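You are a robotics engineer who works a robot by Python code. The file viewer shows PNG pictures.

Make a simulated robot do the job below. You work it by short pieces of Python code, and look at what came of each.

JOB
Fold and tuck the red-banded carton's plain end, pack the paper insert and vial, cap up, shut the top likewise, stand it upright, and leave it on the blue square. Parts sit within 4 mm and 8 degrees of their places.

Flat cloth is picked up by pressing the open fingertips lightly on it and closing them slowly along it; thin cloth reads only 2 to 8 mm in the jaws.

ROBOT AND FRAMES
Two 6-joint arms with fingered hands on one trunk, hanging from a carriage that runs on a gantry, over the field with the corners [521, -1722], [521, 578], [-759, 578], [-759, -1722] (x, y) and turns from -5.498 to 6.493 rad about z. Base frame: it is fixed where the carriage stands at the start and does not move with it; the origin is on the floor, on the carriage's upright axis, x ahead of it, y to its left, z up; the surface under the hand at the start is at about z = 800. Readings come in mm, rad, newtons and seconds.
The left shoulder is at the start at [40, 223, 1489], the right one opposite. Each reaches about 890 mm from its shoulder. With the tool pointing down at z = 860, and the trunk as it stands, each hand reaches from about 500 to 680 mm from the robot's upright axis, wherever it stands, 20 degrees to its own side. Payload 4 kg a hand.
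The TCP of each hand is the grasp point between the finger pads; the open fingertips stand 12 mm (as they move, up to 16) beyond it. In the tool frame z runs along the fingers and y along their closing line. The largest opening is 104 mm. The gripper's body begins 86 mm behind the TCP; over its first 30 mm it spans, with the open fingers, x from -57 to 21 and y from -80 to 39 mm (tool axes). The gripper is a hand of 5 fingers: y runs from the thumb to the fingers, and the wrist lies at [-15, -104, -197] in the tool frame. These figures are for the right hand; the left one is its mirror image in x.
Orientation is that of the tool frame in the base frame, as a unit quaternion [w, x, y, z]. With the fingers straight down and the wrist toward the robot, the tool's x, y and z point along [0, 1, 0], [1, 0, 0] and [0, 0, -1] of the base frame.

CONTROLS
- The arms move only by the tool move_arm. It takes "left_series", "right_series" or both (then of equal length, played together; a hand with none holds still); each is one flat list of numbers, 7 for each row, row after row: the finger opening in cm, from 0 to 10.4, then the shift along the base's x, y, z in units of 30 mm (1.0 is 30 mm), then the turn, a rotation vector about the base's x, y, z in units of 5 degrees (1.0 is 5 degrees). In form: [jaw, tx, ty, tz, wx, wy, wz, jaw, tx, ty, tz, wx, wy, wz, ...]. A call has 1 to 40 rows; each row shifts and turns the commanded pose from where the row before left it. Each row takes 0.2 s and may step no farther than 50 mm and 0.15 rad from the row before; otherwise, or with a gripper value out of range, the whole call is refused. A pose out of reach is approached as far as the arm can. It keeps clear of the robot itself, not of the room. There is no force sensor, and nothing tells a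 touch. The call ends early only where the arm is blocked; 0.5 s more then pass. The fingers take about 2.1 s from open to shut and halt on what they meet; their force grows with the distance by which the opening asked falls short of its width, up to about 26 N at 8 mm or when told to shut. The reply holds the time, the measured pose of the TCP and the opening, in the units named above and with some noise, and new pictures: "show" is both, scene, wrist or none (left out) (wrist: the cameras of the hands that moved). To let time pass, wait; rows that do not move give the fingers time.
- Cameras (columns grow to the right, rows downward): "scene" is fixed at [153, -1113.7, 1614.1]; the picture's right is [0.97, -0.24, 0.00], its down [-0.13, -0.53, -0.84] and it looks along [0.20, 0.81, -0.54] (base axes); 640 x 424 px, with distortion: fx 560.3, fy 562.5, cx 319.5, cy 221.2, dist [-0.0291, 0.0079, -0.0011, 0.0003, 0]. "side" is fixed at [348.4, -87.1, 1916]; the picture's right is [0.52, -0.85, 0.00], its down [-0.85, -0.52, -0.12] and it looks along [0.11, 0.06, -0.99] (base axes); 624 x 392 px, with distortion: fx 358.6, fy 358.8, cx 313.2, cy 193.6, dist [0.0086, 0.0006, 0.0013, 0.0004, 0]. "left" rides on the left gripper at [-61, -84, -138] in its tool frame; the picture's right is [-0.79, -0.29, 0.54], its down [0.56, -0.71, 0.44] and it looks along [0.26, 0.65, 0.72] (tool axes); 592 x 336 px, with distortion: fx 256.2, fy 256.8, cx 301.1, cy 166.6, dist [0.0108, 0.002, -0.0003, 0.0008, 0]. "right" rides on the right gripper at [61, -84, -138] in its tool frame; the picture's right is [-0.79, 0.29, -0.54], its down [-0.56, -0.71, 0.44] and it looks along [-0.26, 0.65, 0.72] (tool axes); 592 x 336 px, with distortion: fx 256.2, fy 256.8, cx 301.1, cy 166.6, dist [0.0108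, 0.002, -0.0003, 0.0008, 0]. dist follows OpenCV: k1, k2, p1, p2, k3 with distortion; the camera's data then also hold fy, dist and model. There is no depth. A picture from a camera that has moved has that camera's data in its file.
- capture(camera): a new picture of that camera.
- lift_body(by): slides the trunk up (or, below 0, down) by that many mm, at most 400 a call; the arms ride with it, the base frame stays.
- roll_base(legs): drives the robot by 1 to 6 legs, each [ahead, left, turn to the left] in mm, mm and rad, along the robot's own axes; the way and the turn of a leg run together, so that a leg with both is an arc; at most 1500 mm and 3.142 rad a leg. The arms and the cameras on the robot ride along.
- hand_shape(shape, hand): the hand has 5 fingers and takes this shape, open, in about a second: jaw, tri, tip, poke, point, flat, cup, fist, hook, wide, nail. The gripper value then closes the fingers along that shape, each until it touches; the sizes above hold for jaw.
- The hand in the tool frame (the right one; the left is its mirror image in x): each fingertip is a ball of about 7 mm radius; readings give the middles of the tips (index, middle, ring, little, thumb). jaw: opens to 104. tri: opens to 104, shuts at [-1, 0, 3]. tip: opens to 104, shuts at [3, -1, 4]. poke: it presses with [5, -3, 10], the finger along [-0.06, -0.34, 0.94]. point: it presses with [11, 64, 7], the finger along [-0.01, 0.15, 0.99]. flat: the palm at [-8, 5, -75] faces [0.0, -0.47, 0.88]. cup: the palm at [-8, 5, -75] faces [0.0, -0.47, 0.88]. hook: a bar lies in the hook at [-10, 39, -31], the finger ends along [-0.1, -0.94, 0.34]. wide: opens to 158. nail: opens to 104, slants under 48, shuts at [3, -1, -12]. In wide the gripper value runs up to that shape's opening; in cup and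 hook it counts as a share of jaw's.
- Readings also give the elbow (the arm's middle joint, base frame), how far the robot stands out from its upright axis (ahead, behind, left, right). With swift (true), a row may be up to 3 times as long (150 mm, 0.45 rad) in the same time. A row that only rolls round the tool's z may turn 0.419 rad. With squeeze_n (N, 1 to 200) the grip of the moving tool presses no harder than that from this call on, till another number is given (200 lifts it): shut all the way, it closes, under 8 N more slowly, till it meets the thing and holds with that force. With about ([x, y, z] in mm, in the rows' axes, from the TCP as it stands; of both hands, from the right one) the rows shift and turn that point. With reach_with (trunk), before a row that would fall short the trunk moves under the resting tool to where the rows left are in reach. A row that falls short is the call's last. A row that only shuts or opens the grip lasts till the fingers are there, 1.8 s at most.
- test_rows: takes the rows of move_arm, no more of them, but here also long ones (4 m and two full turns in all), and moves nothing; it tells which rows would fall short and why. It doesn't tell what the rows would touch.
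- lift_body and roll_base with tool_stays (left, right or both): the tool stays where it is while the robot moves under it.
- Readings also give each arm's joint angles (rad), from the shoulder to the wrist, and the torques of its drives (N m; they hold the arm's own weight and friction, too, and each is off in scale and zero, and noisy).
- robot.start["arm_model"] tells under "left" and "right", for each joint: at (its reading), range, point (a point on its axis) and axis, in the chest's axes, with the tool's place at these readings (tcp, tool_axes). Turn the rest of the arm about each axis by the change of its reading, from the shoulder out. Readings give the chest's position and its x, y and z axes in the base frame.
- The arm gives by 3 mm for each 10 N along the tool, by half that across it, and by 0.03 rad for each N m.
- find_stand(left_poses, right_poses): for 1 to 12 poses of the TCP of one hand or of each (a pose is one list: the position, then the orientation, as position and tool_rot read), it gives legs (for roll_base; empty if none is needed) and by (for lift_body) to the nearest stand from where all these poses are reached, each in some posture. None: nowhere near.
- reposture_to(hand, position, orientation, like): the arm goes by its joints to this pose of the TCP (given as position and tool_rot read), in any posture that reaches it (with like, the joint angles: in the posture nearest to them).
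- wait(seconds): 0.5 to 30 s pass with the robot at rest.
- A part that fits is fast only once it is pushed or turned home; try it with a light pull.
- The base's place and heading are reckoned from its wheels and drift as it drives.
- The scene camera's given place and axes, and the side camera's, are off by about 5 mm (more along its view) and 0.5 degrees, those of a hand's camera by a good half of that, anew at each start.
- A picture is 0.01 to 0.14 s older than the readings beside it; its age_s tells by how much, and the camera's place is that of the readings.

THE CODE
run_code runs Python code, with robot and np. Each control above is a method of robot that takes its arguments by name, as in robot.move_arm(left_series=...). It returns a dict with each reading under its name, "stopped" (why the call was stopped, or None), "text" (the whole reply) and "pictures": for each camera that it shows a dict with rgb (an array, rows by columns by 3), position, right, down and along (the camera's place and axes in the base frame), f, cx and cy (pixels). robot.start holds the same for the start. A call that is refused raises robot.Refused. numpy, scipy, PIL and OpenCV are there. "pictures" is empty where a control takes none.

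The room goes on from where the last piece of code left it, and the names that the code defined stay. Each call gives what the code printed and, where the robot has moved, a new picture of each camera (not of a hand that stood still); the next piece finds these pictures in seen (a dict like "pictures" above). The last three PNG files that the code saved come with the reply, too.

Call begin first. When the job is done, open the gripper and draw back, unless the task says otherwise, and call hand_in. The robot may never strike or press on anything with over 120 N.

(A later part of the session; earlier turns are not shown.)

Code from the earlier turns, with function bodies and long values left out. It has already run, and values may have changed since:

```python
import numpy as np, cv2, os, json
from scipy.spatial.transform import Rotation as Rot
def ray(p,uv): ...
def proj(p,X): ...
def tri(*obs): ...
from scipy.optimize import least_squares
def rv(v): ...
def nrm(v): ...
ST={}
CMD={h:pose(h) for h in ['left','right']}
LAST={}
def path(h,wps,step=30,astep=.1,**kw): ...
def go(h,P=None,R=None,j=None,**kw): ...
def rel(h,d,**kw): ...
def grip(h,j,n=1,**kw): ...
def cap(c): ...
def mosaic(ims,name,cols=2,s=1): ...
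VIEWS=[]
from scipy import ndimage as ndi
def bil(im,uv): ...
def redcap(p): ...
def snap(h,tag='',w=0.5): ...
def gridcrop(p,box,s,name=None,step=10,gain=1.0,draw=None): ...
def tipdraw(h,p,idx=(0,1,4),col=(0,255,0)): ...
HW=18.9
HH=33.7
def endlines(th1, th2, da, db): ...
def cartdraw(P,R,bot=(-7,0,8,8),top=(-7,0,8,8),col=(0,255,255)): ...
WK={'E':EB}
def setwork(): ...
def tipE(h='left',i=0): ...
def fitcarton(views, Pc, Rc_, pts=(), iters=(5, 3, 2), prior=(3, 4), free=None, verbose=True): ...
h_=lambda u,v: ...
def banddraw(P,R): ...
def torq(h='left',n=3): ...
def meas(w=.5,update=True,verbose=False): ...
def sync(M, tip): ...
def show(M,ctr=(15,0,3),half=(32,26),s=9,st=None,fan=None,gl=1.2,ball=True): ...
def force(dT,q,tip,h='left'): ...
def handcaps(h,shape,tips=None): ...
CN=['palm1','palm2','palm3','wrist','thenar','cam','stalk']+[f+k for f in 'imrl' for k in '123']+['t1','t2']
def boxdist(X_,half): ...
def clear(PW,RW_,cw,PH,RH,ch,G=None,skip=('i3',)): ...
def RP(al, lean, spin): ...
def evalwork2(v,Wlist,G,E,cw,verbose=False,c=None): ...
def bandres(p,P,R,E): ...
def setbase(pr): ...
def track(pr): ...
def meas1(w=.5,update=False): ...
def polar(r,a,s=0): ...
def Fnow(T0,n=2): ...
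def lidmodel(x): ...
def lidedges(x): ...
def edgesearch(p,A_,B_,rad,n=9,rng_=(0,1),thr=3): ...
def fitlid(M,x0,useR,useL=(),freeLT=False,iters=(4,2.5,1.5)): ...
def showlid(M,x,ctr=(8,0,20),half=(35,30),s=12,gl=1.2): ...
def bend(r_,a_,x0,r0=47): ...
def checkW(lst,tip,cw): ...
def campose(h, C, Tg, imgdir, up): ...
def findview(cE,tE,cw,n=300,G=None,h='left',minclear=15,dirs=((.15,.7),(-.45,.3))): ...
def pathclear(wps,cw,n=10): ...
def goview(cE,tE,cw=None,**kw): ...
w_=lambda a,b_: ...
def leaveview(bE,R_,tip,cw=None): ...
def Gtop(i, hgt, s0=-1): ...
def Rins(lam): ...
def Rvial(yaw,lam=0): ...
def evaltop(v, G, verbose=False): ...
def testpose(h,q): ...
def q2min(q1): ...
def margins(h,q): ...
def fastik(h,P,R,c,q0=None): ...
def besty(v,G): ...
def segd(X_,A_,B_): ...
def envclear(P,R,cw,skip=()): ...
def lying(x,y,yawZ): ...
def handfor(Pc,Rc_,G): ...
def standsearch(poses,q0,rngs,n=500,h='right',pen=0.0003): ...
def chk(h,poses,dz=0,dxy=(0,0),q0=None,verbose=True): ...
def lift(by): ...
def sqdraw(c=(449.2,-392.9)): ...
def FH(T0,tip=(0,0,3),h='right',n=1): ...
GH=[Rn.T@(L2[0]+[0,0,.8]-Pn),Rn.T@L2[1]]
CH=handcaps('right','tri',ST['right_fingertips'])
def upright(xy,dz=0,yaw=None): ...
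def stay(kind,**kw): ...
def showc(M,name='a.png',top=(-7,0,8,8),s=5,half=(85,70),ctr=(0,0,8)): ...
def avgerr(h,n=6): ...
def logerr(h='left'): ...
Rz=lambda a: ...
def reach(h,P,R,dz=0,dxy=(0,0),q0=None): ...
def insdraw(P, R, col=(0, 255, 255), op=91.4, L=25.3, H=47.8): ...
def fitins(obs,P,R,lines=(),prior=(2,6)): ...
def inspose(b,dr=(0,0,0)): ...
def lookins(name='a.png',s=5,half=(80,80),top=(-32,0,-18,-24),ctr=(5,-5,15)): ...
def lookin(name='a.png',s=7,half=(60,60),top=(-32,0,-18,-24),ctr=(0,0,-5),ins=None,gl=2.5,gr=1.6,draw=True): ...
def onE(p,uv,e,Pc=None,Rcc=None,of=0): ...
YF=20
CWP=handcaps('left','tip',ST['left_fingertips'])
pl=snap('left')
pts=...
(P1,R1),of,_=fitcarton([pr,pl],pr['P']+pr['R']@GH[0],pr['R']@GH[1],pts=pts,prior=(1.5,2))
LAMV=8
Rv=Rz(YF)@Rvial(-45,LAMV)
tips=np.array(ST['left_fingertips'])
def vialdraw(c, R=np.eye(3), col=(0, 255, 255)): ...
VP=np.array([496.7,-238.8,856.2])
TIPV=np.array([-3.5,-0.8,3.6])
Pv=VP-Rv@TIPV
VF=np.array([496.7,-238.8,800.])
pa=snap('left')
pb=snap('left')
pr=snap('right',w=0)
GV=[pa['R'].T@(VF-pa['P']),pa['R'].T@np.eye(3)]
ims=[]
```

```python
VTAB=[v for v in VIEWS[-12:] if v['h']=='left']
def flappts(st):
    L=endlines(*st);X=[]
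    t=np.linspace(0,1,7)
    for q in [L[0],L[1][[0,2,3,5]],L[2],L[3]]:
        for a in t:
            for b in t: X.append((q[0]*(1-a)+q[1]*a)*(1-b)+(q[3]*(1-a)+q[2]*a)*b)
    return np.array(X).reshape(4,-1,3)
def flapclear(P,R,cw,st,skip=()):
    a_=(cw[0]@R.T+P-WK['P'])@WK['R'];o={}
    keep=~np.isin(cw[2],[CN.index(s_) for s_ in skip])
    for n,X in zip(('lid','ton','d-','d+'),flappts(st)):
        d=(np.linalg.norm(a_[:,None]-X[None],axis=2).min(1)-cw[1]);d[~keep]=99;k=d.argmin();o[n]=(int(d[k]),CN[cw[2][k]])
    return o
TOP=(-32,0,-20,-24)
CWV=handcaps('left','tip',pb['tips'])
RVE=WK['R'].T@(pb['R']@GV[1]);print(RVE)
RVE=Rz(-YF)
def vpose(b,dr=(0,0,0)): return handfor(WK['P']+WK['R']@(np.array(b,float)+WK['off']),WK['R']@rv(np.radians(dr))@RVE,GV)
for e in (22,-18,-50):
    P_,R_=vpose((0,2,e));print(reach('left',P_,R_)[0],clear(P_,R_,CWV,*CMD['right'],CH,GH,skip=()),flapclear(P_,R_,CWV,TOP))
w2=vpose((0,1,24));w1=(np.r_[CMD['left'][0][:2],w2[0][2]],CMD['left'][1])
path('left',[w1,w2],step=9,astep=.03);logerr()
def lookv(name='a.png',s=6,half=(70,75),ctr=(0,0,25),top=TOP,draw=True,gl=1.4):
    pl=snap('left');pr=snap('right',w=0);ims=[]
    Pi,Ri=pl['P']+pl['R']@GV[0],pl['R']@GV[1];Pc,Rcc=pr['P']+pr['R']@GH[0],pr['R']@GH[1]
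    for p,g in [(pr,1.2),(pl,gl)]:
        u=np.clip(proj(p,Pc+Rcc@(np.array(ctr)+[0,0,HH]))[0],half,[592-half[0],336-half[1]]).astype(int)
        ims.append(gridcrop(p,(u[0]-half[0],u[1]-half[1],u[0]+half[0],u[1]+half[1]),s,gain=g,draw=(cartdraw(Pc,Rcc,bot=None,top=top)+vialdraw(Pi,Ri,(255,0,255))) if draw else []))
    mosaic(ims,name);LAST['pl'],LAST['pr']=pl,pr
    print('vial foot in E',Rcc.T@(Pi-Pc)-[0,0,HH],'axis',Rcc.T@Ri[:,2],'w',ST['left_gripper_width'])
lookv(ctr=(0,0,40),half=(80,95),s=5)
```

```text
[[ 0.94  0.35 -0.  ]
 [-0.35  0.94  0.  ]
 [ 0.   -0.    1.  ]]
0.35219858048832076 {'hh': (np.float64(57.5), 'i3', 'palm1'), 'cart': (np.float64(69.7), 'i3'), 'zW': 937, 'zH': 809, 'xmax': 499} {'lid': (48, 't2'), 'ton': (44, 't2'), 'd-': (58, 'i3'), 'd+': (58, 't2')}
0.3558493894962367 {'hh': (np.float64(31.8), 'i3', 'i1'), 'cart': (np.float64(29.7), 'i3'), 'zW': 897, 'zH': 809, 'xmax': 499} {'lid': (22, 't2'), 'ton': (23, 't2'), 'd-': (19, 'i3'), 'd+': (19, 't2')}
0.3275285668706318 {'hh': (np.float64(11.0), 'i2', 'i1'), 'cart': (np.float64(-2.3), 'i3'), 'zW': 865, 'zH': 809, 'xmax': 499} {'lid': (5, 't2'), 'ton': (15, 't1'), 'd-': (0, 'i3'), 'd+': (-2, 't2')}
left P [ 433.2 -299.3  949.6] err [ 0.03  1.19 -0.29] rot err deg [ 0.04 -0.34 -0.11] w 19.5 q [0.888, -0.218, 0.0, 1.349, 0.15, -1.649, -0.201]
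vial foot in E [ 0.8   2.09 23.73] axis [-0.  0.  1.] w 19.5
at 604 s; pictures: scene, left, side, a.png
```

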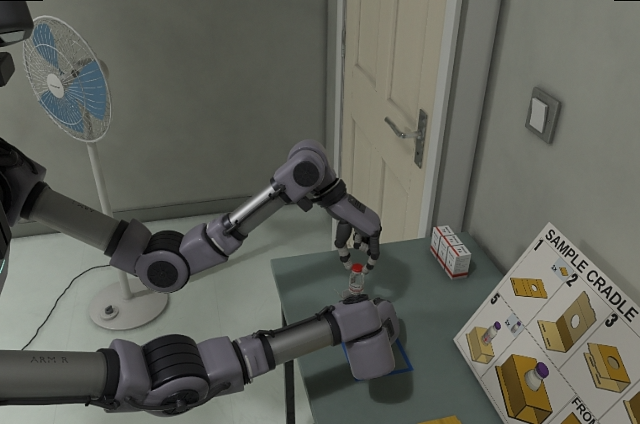

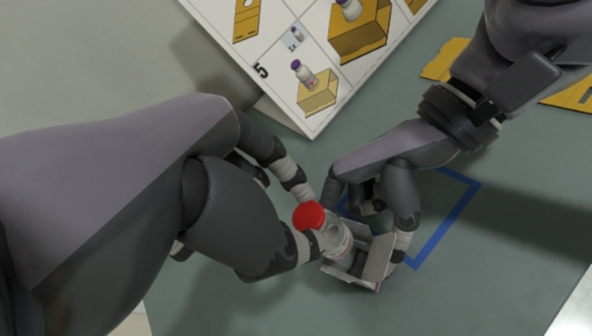

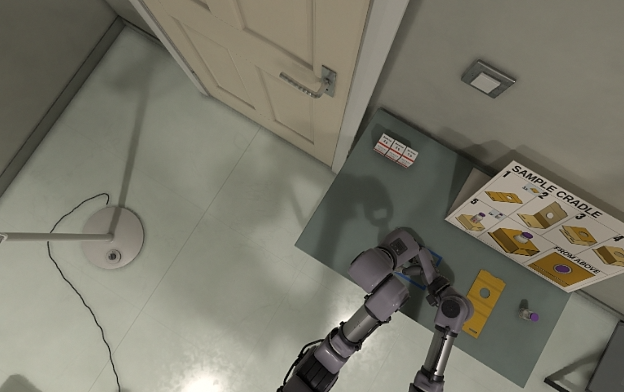

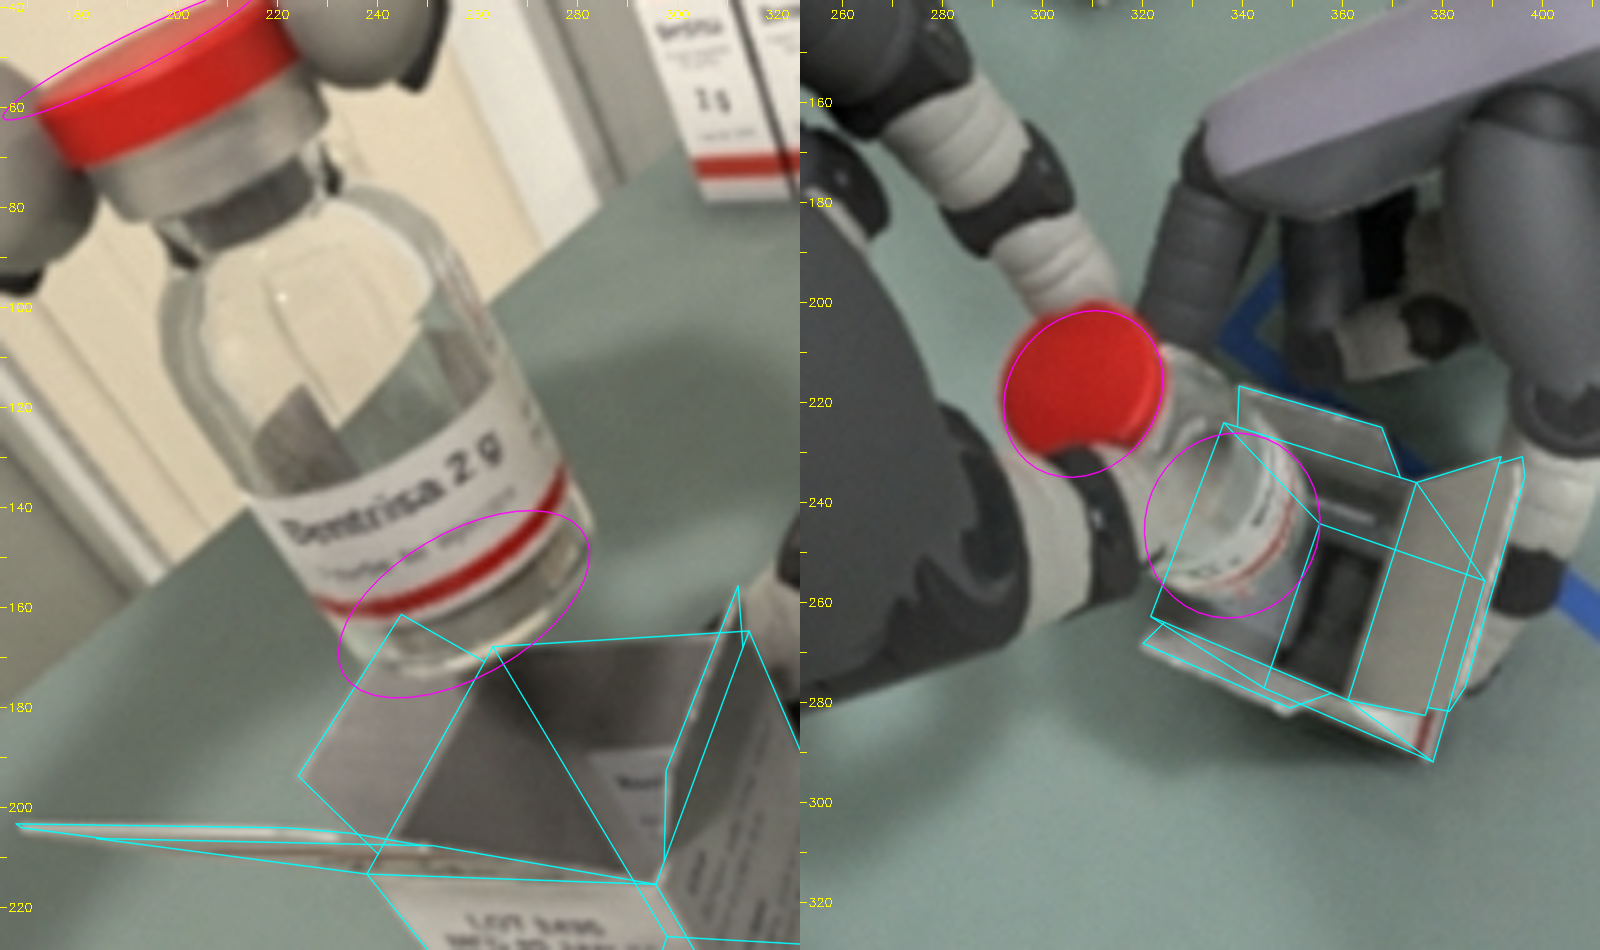

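```python
def ringobs(p,c,R,r,z,kind,rad=3.,angs=None,minf=.25):
    im=p['rgb'].astype(float);red=ndi.gaussian_filter((im[...,0]-im[...,1]),.4);cam=np.array(p['position']);out=[]
    for a in np.radians(np.arange(0,360,8)):
        n=np.array([np.cos(a),np.sin(a),0]);X=n*r+[0,0,z];t=np.cross([0,0,1.],n)
        v=cam-(c+R@X);v=R.T@v;facing=(v@n)/np.linalg.norm(v[:2])
        if kind=='ridge' and facing<minf: continue
        if kind=='top' and facing>-.1: continue
        uv=proj(p,np.array([X,X+t,X+n])@R.T+c);d=nrm(uv[1]-uv[0]);nn=np.array([-d[1],d[0]])
        if nn@(uv[2]-uv[0])<0:nn=-nn
        ss=np.arange(-rad-2,rad+2.01,.25);pts=uv[0]+ss[:,None]*nn
        if pts.min()<1 or pts[:,0].max()>590 or pts[:,1].max()>334:continue
        vv=bil(red,pts)
        if kind=='ridge':
            k=np.argmax(vv[6:-6])+6
            if vv[k]-max(vv[0],vv[-1])<12: continue
            w=np.clip(vv-(vv[k]+max(vv[0],vv[-1]))/2,0,None);s0=(w*ss).sum()/w.sum()
        else:
            g=-np.gradient(ndi.gaussian_filter1d(vv,2));k=np.argmax(g[6:-6])+6
            if vv[max(0,k-8):k].max()-vv[k:k+9].min()<50: continue
            w=np.clip(g[k-5:k+6],0,None)**2;s0=(w*ss[k-5:k+6]).sum()/w.sum()
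        out.append((a,uv[0]+s0*nn,nn))
    return out
VM=dict(zl=9.,rl=15.1,rc=11.5,zc=59.2)
def fitvial(views,c,R,sil=(),free=False,fixpose=False,iters=(4,3,2),use=None):
    x=np.r_[np.zeros(5),VM['zl'],VM['rl'],VM['rc']]
    def get(x): return c+R@x[:3],R@rv(np.radians([x[3],x[4],0]))
    for rad in iters:
        c1,R1=get(x);O=[]
        for i,p in enumerate(views):
            if use is None or 'l' in use[i]: O+=[(p,'l',*o) for o in ringobs(p,c1,R1,x[6],x[5],'ridge',rad+(2 if p['h']=='right' else 0))]
            if use is None or 'c' in use[i]: O+=[(p,'c',*o) for o in ringobs(p,c1,R1,x[7],VM['zc'],'top',rad)]
        def res(x):
            c1,R1=get(x);o=[]
            for p,k,a,uv,nn in O:
                r,z=(x[6],x[5]) if k=='l' else (x[7],VM['zc'])
                o.append((proj(p,c1+R1@[r*np.cos(a),r*np.sin(a),z])[0]-uv)@nn)
            for p,uv,r in sil:
                o_,v=ray(p,uv);n=nrm(np.cross(v,R1[:,2]));o.append((abs((o_-c1)@n)-r)*3)
            w=.2 if free else 30;wp=30 if fixpose else .15
            return np.r_[o,x[:5]*wp,(x[5]-VM['zl'])*w,(x[6]-VM['rl'])*(3 if free else 30),(x[7]-VM['rc'])*w]
        x=least_squares(res,x,loss='soft_l1',f_scale=.4).x
    print('vial fit',x,[(sum(1 for o in O if o[0] is p and o[1]=='l'),sum(1 for o in O if o[0] is p and o[1]=='c')) for p in views],'rms %.2f'%np.sqrt(np.mean(res(x)**2)), res(x)[len(O):len(O)+len(sil)])
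    return get(x),x
tab=[v for v in VIEWS[-14:] if v['h']=='left' and abs(v['tips'][0][1])>20 and v['P'][2]<920 and v['P'][0]>490];print(len(tab))
_,x=fitvial(tab,VF,np.eye(3),free=True,fixpose=True)
VM['zl'],VM['rc']=x[5],x[7]
pl,pr=LAST['pl'],LAST['pr']
sil=[(pr,uv,15) for uv in [(204.5,122),(213,136.5),(228,161),(262.5,101.5),(272,120.5),(281.5,140)]]
(c1,R1),x=fitvial([pl,pr],pl['P']+pl['R']@GV[0],pl['R']@GV[1],sil=sil,free=True)
print(WK['R'].T@(c1-WK['P']),WK['R'].T@R1[:,2])
def vialdraw(c,R=np.eye(3),col=(0,255,255)):
    t=np.linspace(0,2*np.pi,40);ring=lambda r,z:np.c_[r*np.cos(t),r*np.sin(t),np.full(40,z)]@R.T+c
    return [(ring(VM['rc'],VM['zc']),col),(ring(15,VM['zl']),col),(ring(15,36),col),(ring(15,2),col)]
mosaic([gridcrop(pr,(160,25,300,190),6,gain=1.2,draw=vialdraw(c1,R1)),gridcrop(pl,(280,180,380,290),8.4,gain=1.3,draw=vialdraw(c1,R1))],'a.png')
```

```text
3
vial fit [ 0.    0.    0.   -0.    0.   14.   15.08 11.31] [(3, 23), (4, 23), (9, 23)] rms 0.61 []
vial fit [ 2.35  1.11 -0.31  1.85 -0.14 10.54 15.06 10.9 ] [(9, 22), (17, 21)] rms 0.56 [-2.76 -1.14  1.12 -0.9  -0.31 -0.02]
[ 3.35  2.25 23.34] [-0.02 -0.03  1.  ]
at 604 s; pictures: a.png
```

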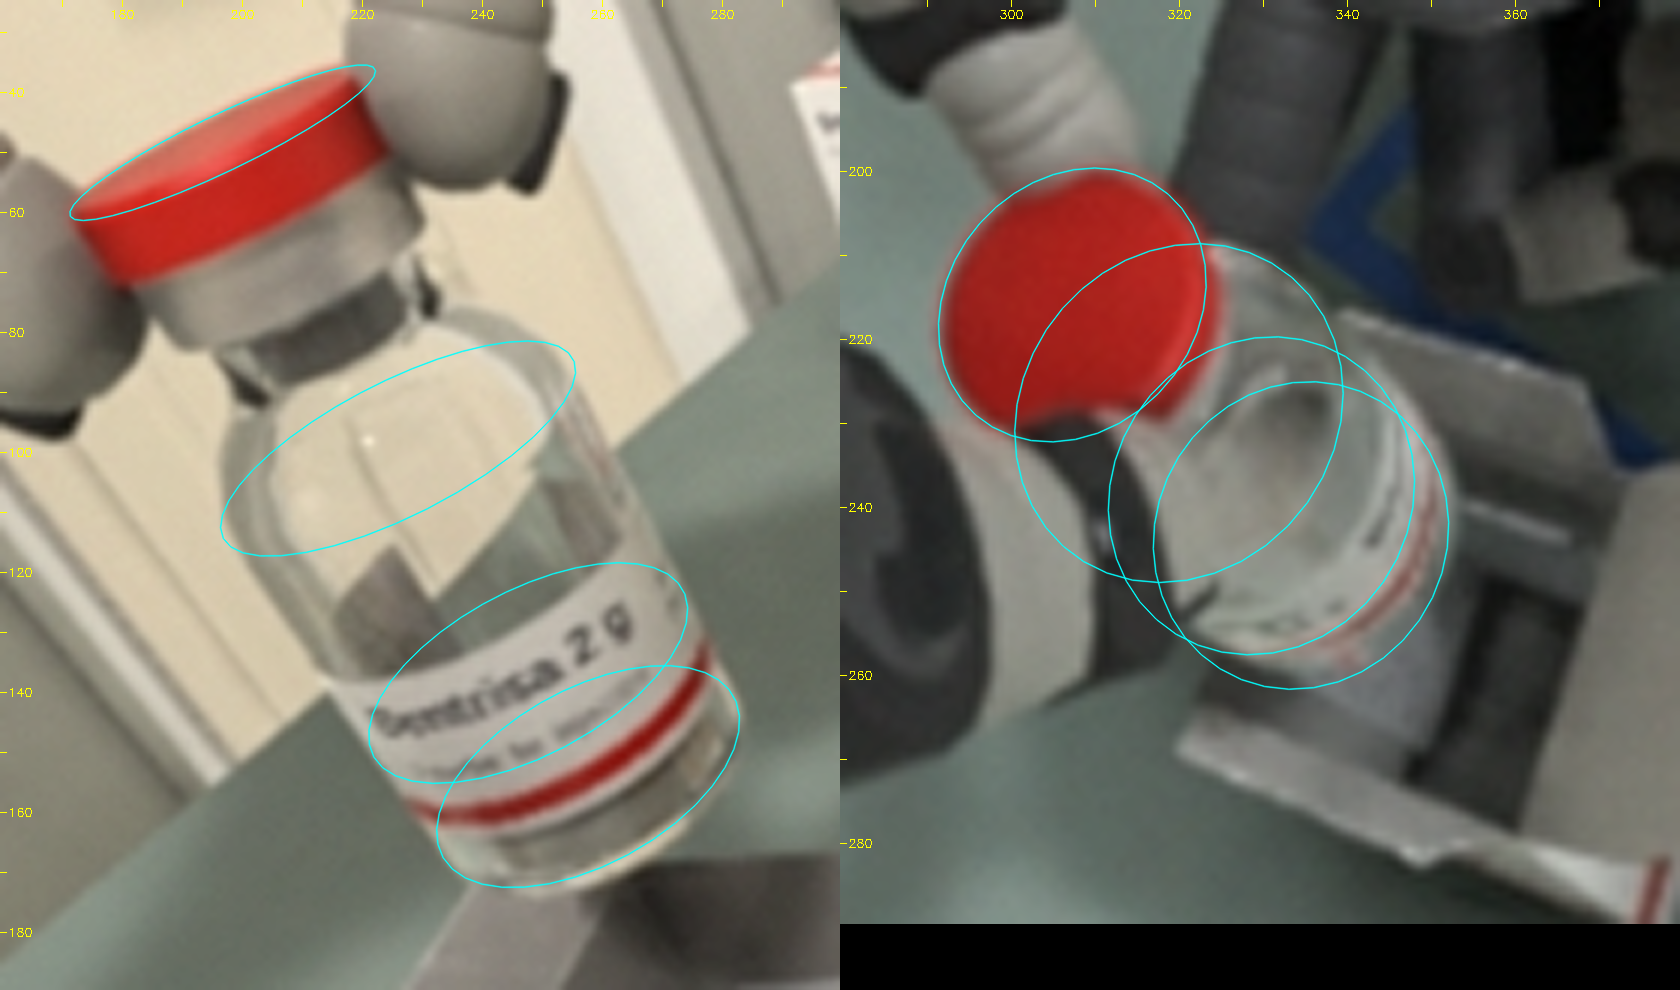

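```python
VM.update(zl=10.5,rc=11.0)
(c1,R1),x=fitvial([pl,pr],c1,R1,sil=sil[1:])
GV=[pl['R'].T@(c1-pl['P']),pl['R'].T@R1]
path('left',[vpose((-1,1,14)),vpose((-1.2,1.0,-3))],step=5,astep=.02);logerr()
def measv(name='a.png',s=7,half=(55,62),ctr=(0,0,12),use=('lc','lc'),upd_=False):
    pl=snap('left');pr=snap('right',w=0);LAST['pl'],LAST['pr']=pl,pr
    (c1,R1),x=fitvial([pl,pr],pl['P']+pl['R']@GV[0],pl['R']@GV[1],use=use,iters=(3,2))
    Pc,Rcc=pr['P']+pr['R']@GH[0],pr['R']@GH[1];ims=[]
    for p,g in [(pr,1.2),(pl,1.5)]:
        u=np.clip(proj(p,Pc+Rcc@(np.array(ctr)+[0,0,HH]))[0],half,[592-half[0],336-half[1]]).astype(int)
        ims.append(gridcrop(p,(u[0]-half[0],u[1]-half[1],u[0]+half[0],u[1]+half[1]),s,gain=g,draw=cartdraw(Pc,Rcc,bot=None,top=TOP)+vialdraw(c1,R1,(255,0,255))))
    mosaic(ims,name)
    foot=Rcc.T@(c1-Pc)-[0,0,HH];print('foot',foot,'axis',(Rcc.T@R1[:,2]).round(3)*100,'w',ST['left_gripper_width'])
    if upd_: GV[0],GV[1]=pl['R'].T@(c1-pl['P']),pl['R'].T@R1
    return foot
measv(ctr=(0,0,22),half=(62,75),s=6.5)
```

```text
vial fit [ 0.18  0.29 -0.05  0.27 -0.31 10.5  15.1  11.  ] [(9, 22), (17, 21)] rms 0.48 [-1.17  1.26 -0.72 -0.19  0.04]
left P [ 428.7 -299.1  923.4] err [-1.23  0.99  0.28] rot err deg [ 0.4  -0.14 -0.14] w 19.5 q [0.836, -0.204, 0.0, 1.354, 0.185, -1.609, -0.202]
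vial fit [-0.71  0.85 -0.74  0.48  1.4  10.5  15.1  11.  ] [(2, 22), (15, 19)] rms 0.29 []
foot [-1.31  2.96 -3.49] axis [  1.6  -1.9 100. ] w 19.9
at 606 s; pictures: scene, left, side, a.png
```

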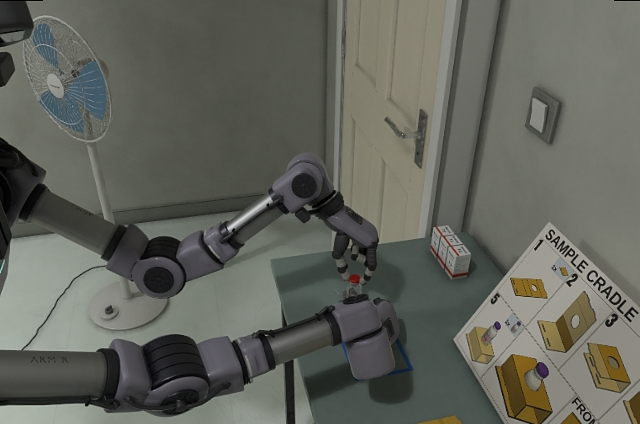

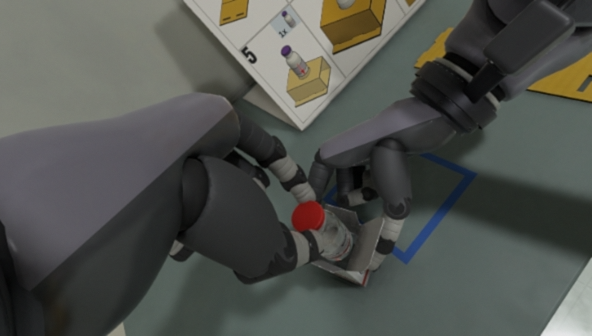

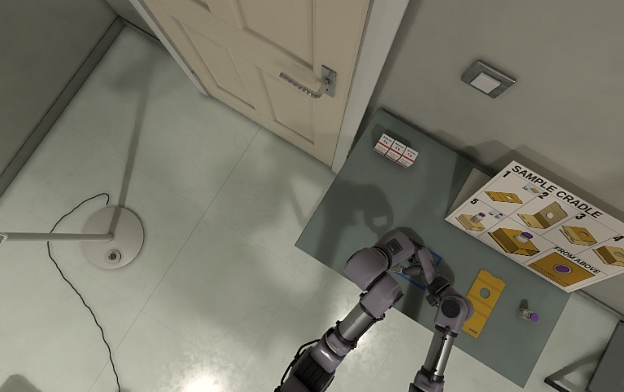

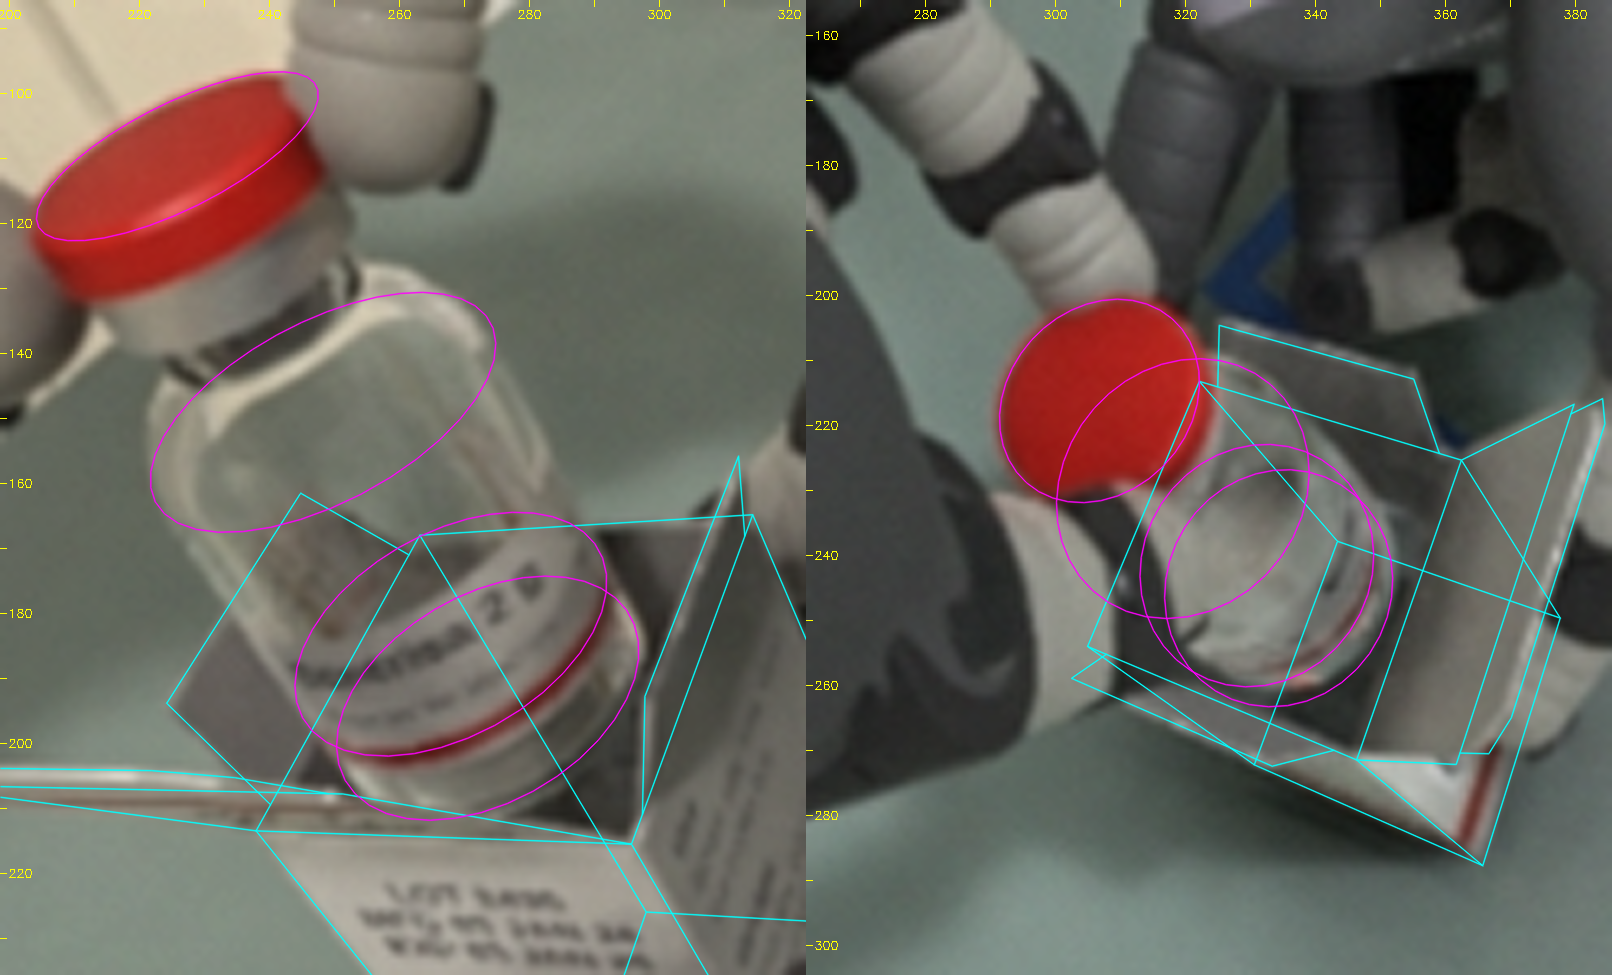

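```python
path('left',[vpose((-1.2,1.2,-11))],step=4,quiet=True)
T0=torq(n=2)
for e in (-15,-17.5,-19.5,-21.5,-24):
    path('left',[vpose((-1.2,1.2,e))],step=3,quiet=True);F=Fnow(T0,1);print(e,F)
    if abs(F[2])>1.6:break
measv(ctr=(0,0,12),half=(55,62),s=7)
```

```text
-15 [-0.23 -0.12  0.64]
-17.5 [0.04 0.03 0.34]
-19.5 [ 0.04 -0.22  0.26]
-21.5 [-0.28  0.34  1.17]
-24 [-0.22  0.13  1.19]
vial fit [-1.23  0.77 -0.81  0.3   1.87 10.5  15.1  11.  ] [(1, 22), (0, 22)] rms 0.65 []
foot [ -1.12   3.18 -24.59] axis [  2.3  -2.  100. ] w 20.1
at 614 s; pictures: scene, left, side, a.png
```

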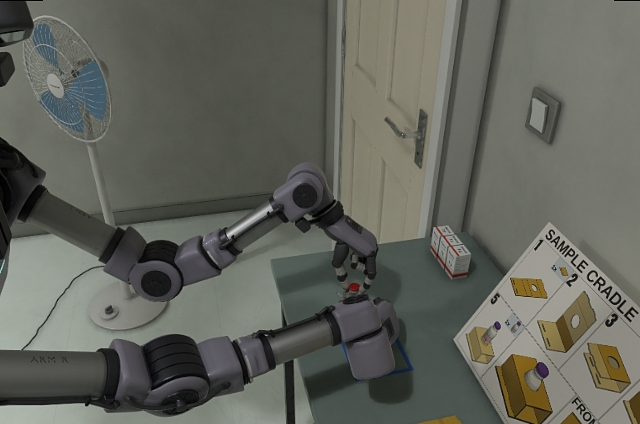

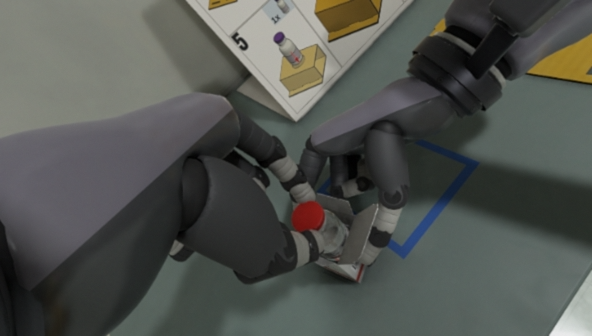

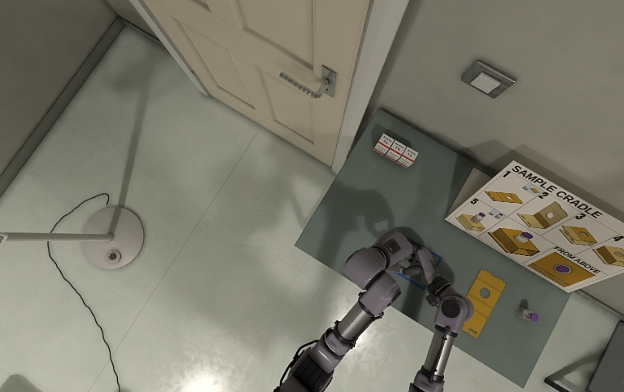

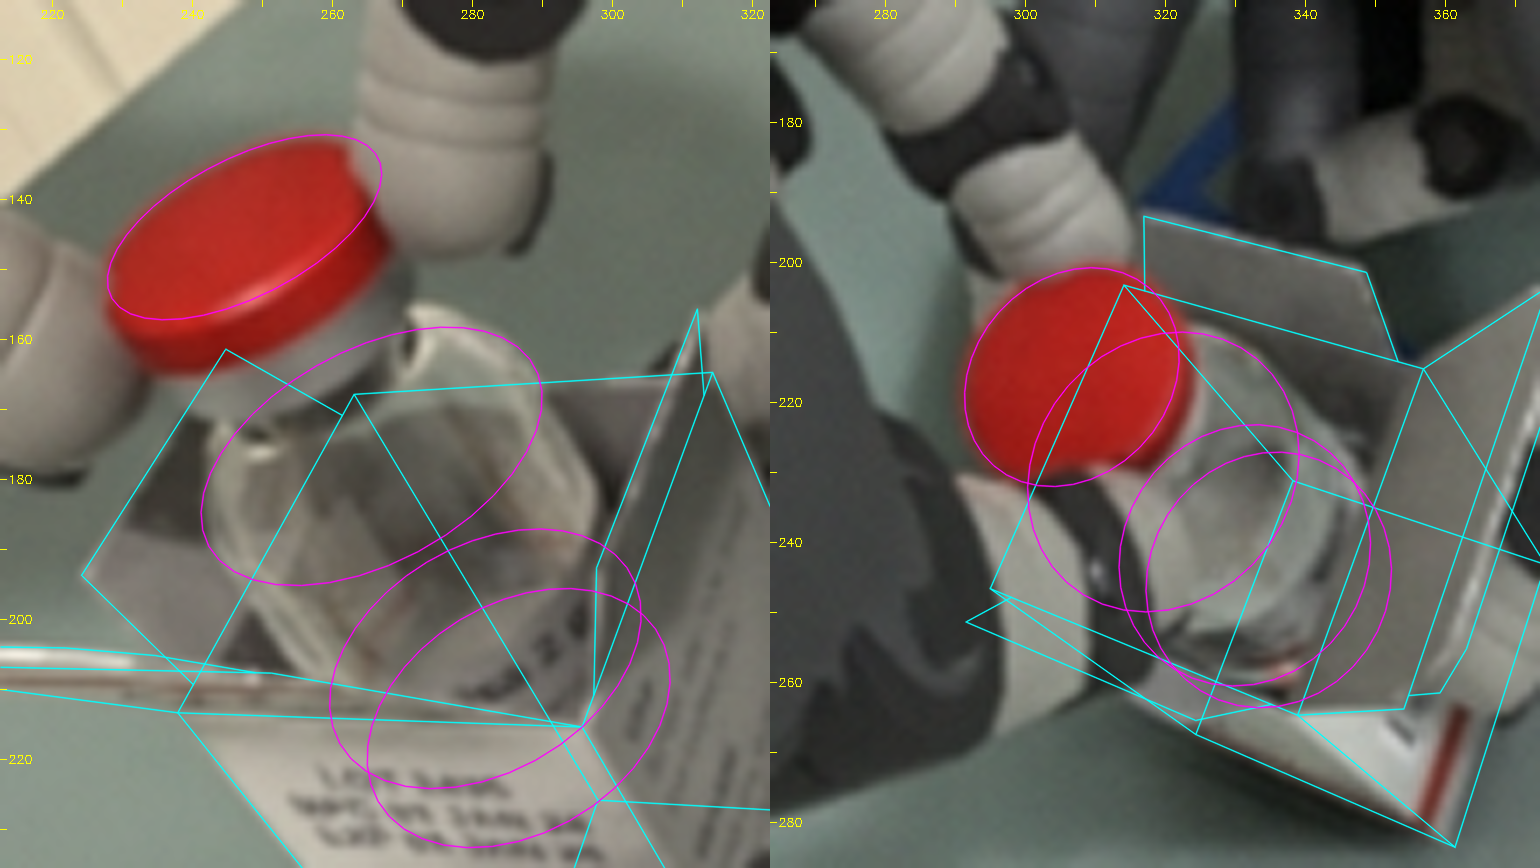

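```python
tips=np.array(ST['left_fingertips']);print(tips)
def rimclear(P,R,tips):
    out=[]
    for i in (0,4):
        b=WK['R'].T@(P+R@tips[i]-WK['P']);d=min(np.hypot(18.5-abs(b[0]),b[2]),np.hypot(18.5-abs(b[1]),b[2]));out.append((b.round(1),round(d,1)))
    return out
for rot in (0,10,20):
    for e in (-50,-53):
        P_,R_=vpose((0,0.6,e),(0,0,rot))
        to=tips.copy();to[0,1]+=3.5;to[4,1]-=3.5
        cw=handcaps('left','tip',to)
        print(rot,e,round(reach('left',P_,R_)[0],2),clear(P_,R_,cw,*CMD['right'],CH,None)['hh'],flapclear(P_,R_,cw,TOP),rimclear(P_,R_,to))
```

```text
[[ -6.7  16.    5.1]
 [ 10.5  -3.2 -59.3]
 [ 27.9  -4.9 -64.9]
 [ 42.3  -7.3 -71. ]
 [ -0.6 -15.4   3.5]]
0 -50 0.37 (np.float64(10.8), 'i2', 'i1') {'lid': (0, 't2'), 'ton': (13, 't1'), 'd-': (-1, 'i3'), 'd+': (-5, 't2')} [(array([ 10.4, -14.5,   5.5]), np.float64(6.8)), (array([-12.3,  17.1,   5.6]), np.float64(5.8))]
0 -53 0.36 (np.float64(9.1), 'i2', 'i1') {'lid': (0, 't2'), 'ton': (14, 't1'), 'd-': (-2, 'i3'), 'd+': (-6, 't2')} [(array([ 10.4, -14.5,   2.5]), np.float64(4.7)), (array([-12.3,  17.1,   2.6]), np.float64(3.0))]
10 -50 0.18 (np.float64(10.9), 'i2', 'i1') {'lid': (0, 't2'), 'ton': (7, 't1'), 'd-': (0, 'i3'), 'd+': (-1, 't2')} [(array([ 12.9, -12.5,   5.5]), np.float64(7.8)), (array([-14.9,  14.7,   5.6]), np.float64(6.7))]
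10 -53 0.18 (np.float64(9.2), 'i2', 'i1') {'lid': (-2, 't2'), 'ton': (8, 't1'), 'd-': (0, 'i3'), 'd+': (-3, 't2')} [(array([ 12.9, -12.5,   2.5]), np.float64(6.1)), (array([-14.9,  14.7,   2.6]), np.float64(4.4))]
20 -50 0.01 (np.float64(12.5), 'i2', 'i1') {'lid': (-3, 't1'), 'ton': (2, 't1'), 'd-': (2, 'i3'), 'd+': (0, 't2')} [(array([ 15. , -10.1,   5.5]), np.float64(6.5)), (array([-17.2,  11.9,   5.6]), np.float64(5.8))]
20 -53 0.0 (np.float64(10.9), 'i2', 'i1') {'lid': (-5, 't1'), 'ton': (2, 't1'), 'd-': (2, 'i3'), 'd+': (0, 't2')} [(array([ 15. , -10.1,   2.5]), np.float64(4.3)), (array([-17.2,  11.9,   2.6]), np.float64(3.0))]
at 614 s; pictures: none, as the robot has not moved
```

```python
path('left',[vpose((-0.4,0.8,-32),(0,0,4)),vpose((0.3,0.4,-42),(0,0,8))],step=3,astep=.02,quiet=True)
T0=torq(n=2)
for e in (-45,-47.5,-49.5):
    path('left',[vpose((0.5,0.3,e),(0,0,8))],step=3,quiet=True);F=Fnow(T0,1);print(e,F)
    if F[2]<-1.6:break
measv(ctr=(0,0,6),half=(50,55),s=8,use=('c','c'))
print([tipE('left',i) for i in (0,4)])
```

```text
-45 [-0.18 -0.32  0.05]
-47.5 [ 0.64  0.   -3.83]
vial fit [-0.49  2.28 -0.    2.05  0.66 10.5  15.1  11.  ] [(0, 23), (0, 22)] rms 0.63 []
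foot [  1.44   3.07 -46.69] axis [-0.2 -3.9 99.9] w 20.1
[array([ 10.67, -11.11,   8.17]), array([-10.31,  13.21,   8.72])]
at 619 s; pictures: scene, left, side, a.png
```

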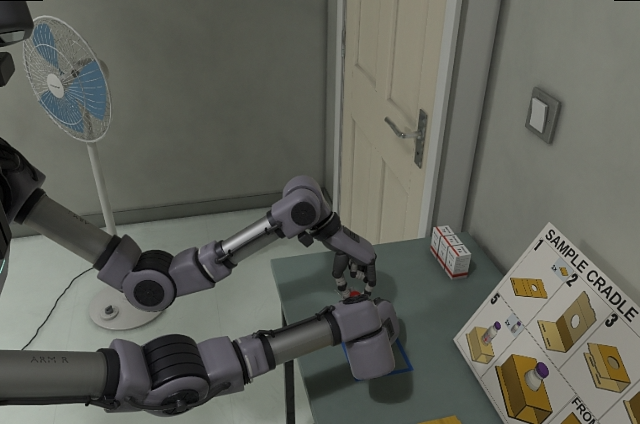

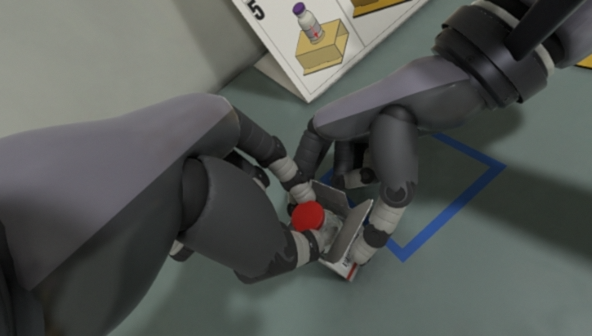

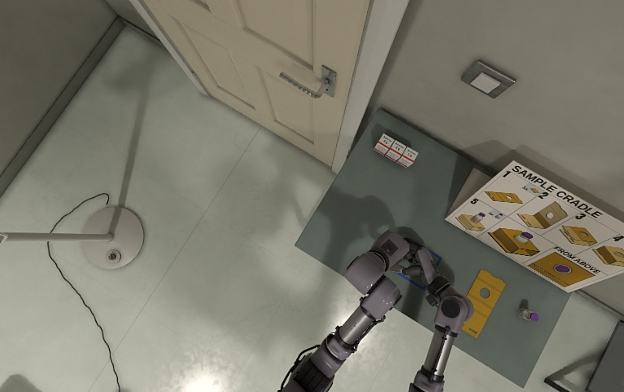

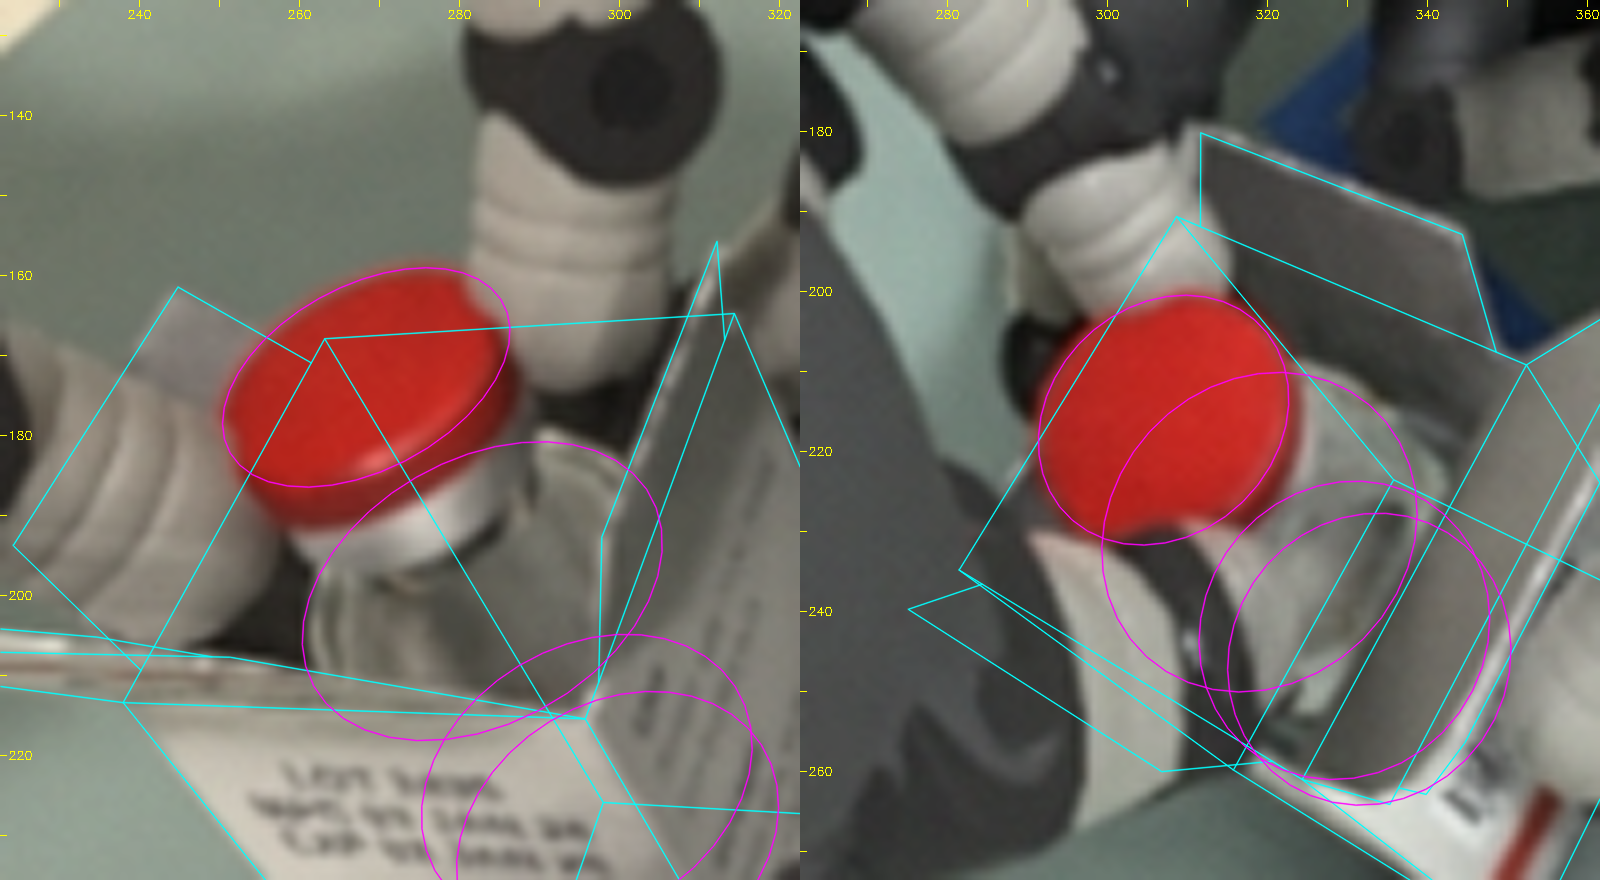

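```python
TH=torq('right',2);print('now',Fnow(T0,2))
Ta=torq(n=2)
path('left',[vpose((0.5,0.3,-45),(0,0,8))],step=3,quiet=True)
print('W',Fnow(T0,2),'H change',FH(TH,n=2))
Tb=torq(n=2);print(force(Ta-Tb,ST['left_joint angles'],(0,0,0),'left'),Ta-Tb)
pl=snap('left');pr=snap('right',w=0);ps=cap('scene');pd=cap('side')
mosaic([gridcrop(pr,(160,60,400,260),3.5,gain=1.3),gridcrop(pl,(220,110,460,310),3.5,gain=1.5),gridcrop(ps,(310,240,420,330),7.6,gain=1.5),gridcrop(pd,(340,210,450,300),7.6,gain=1.5)],'a.png')
```

```text
now [ 0.24 -0.12 -3.3 ]
W [ 0.26  0.01 -0.37] H change [-0.59 -0.11 -0.09]
(array([ 0.21,  0.23, -2.91]), array([-1.78,  0.42, -1.07, -0.08, -0.25, -0.05]), array([0.76, 0.11, 2.82])) [-1.7  -0.06 -0.36 -1.02 -0.05 -0.24 -0.09]
at 626 s; pictures: scene, side, a.png
```

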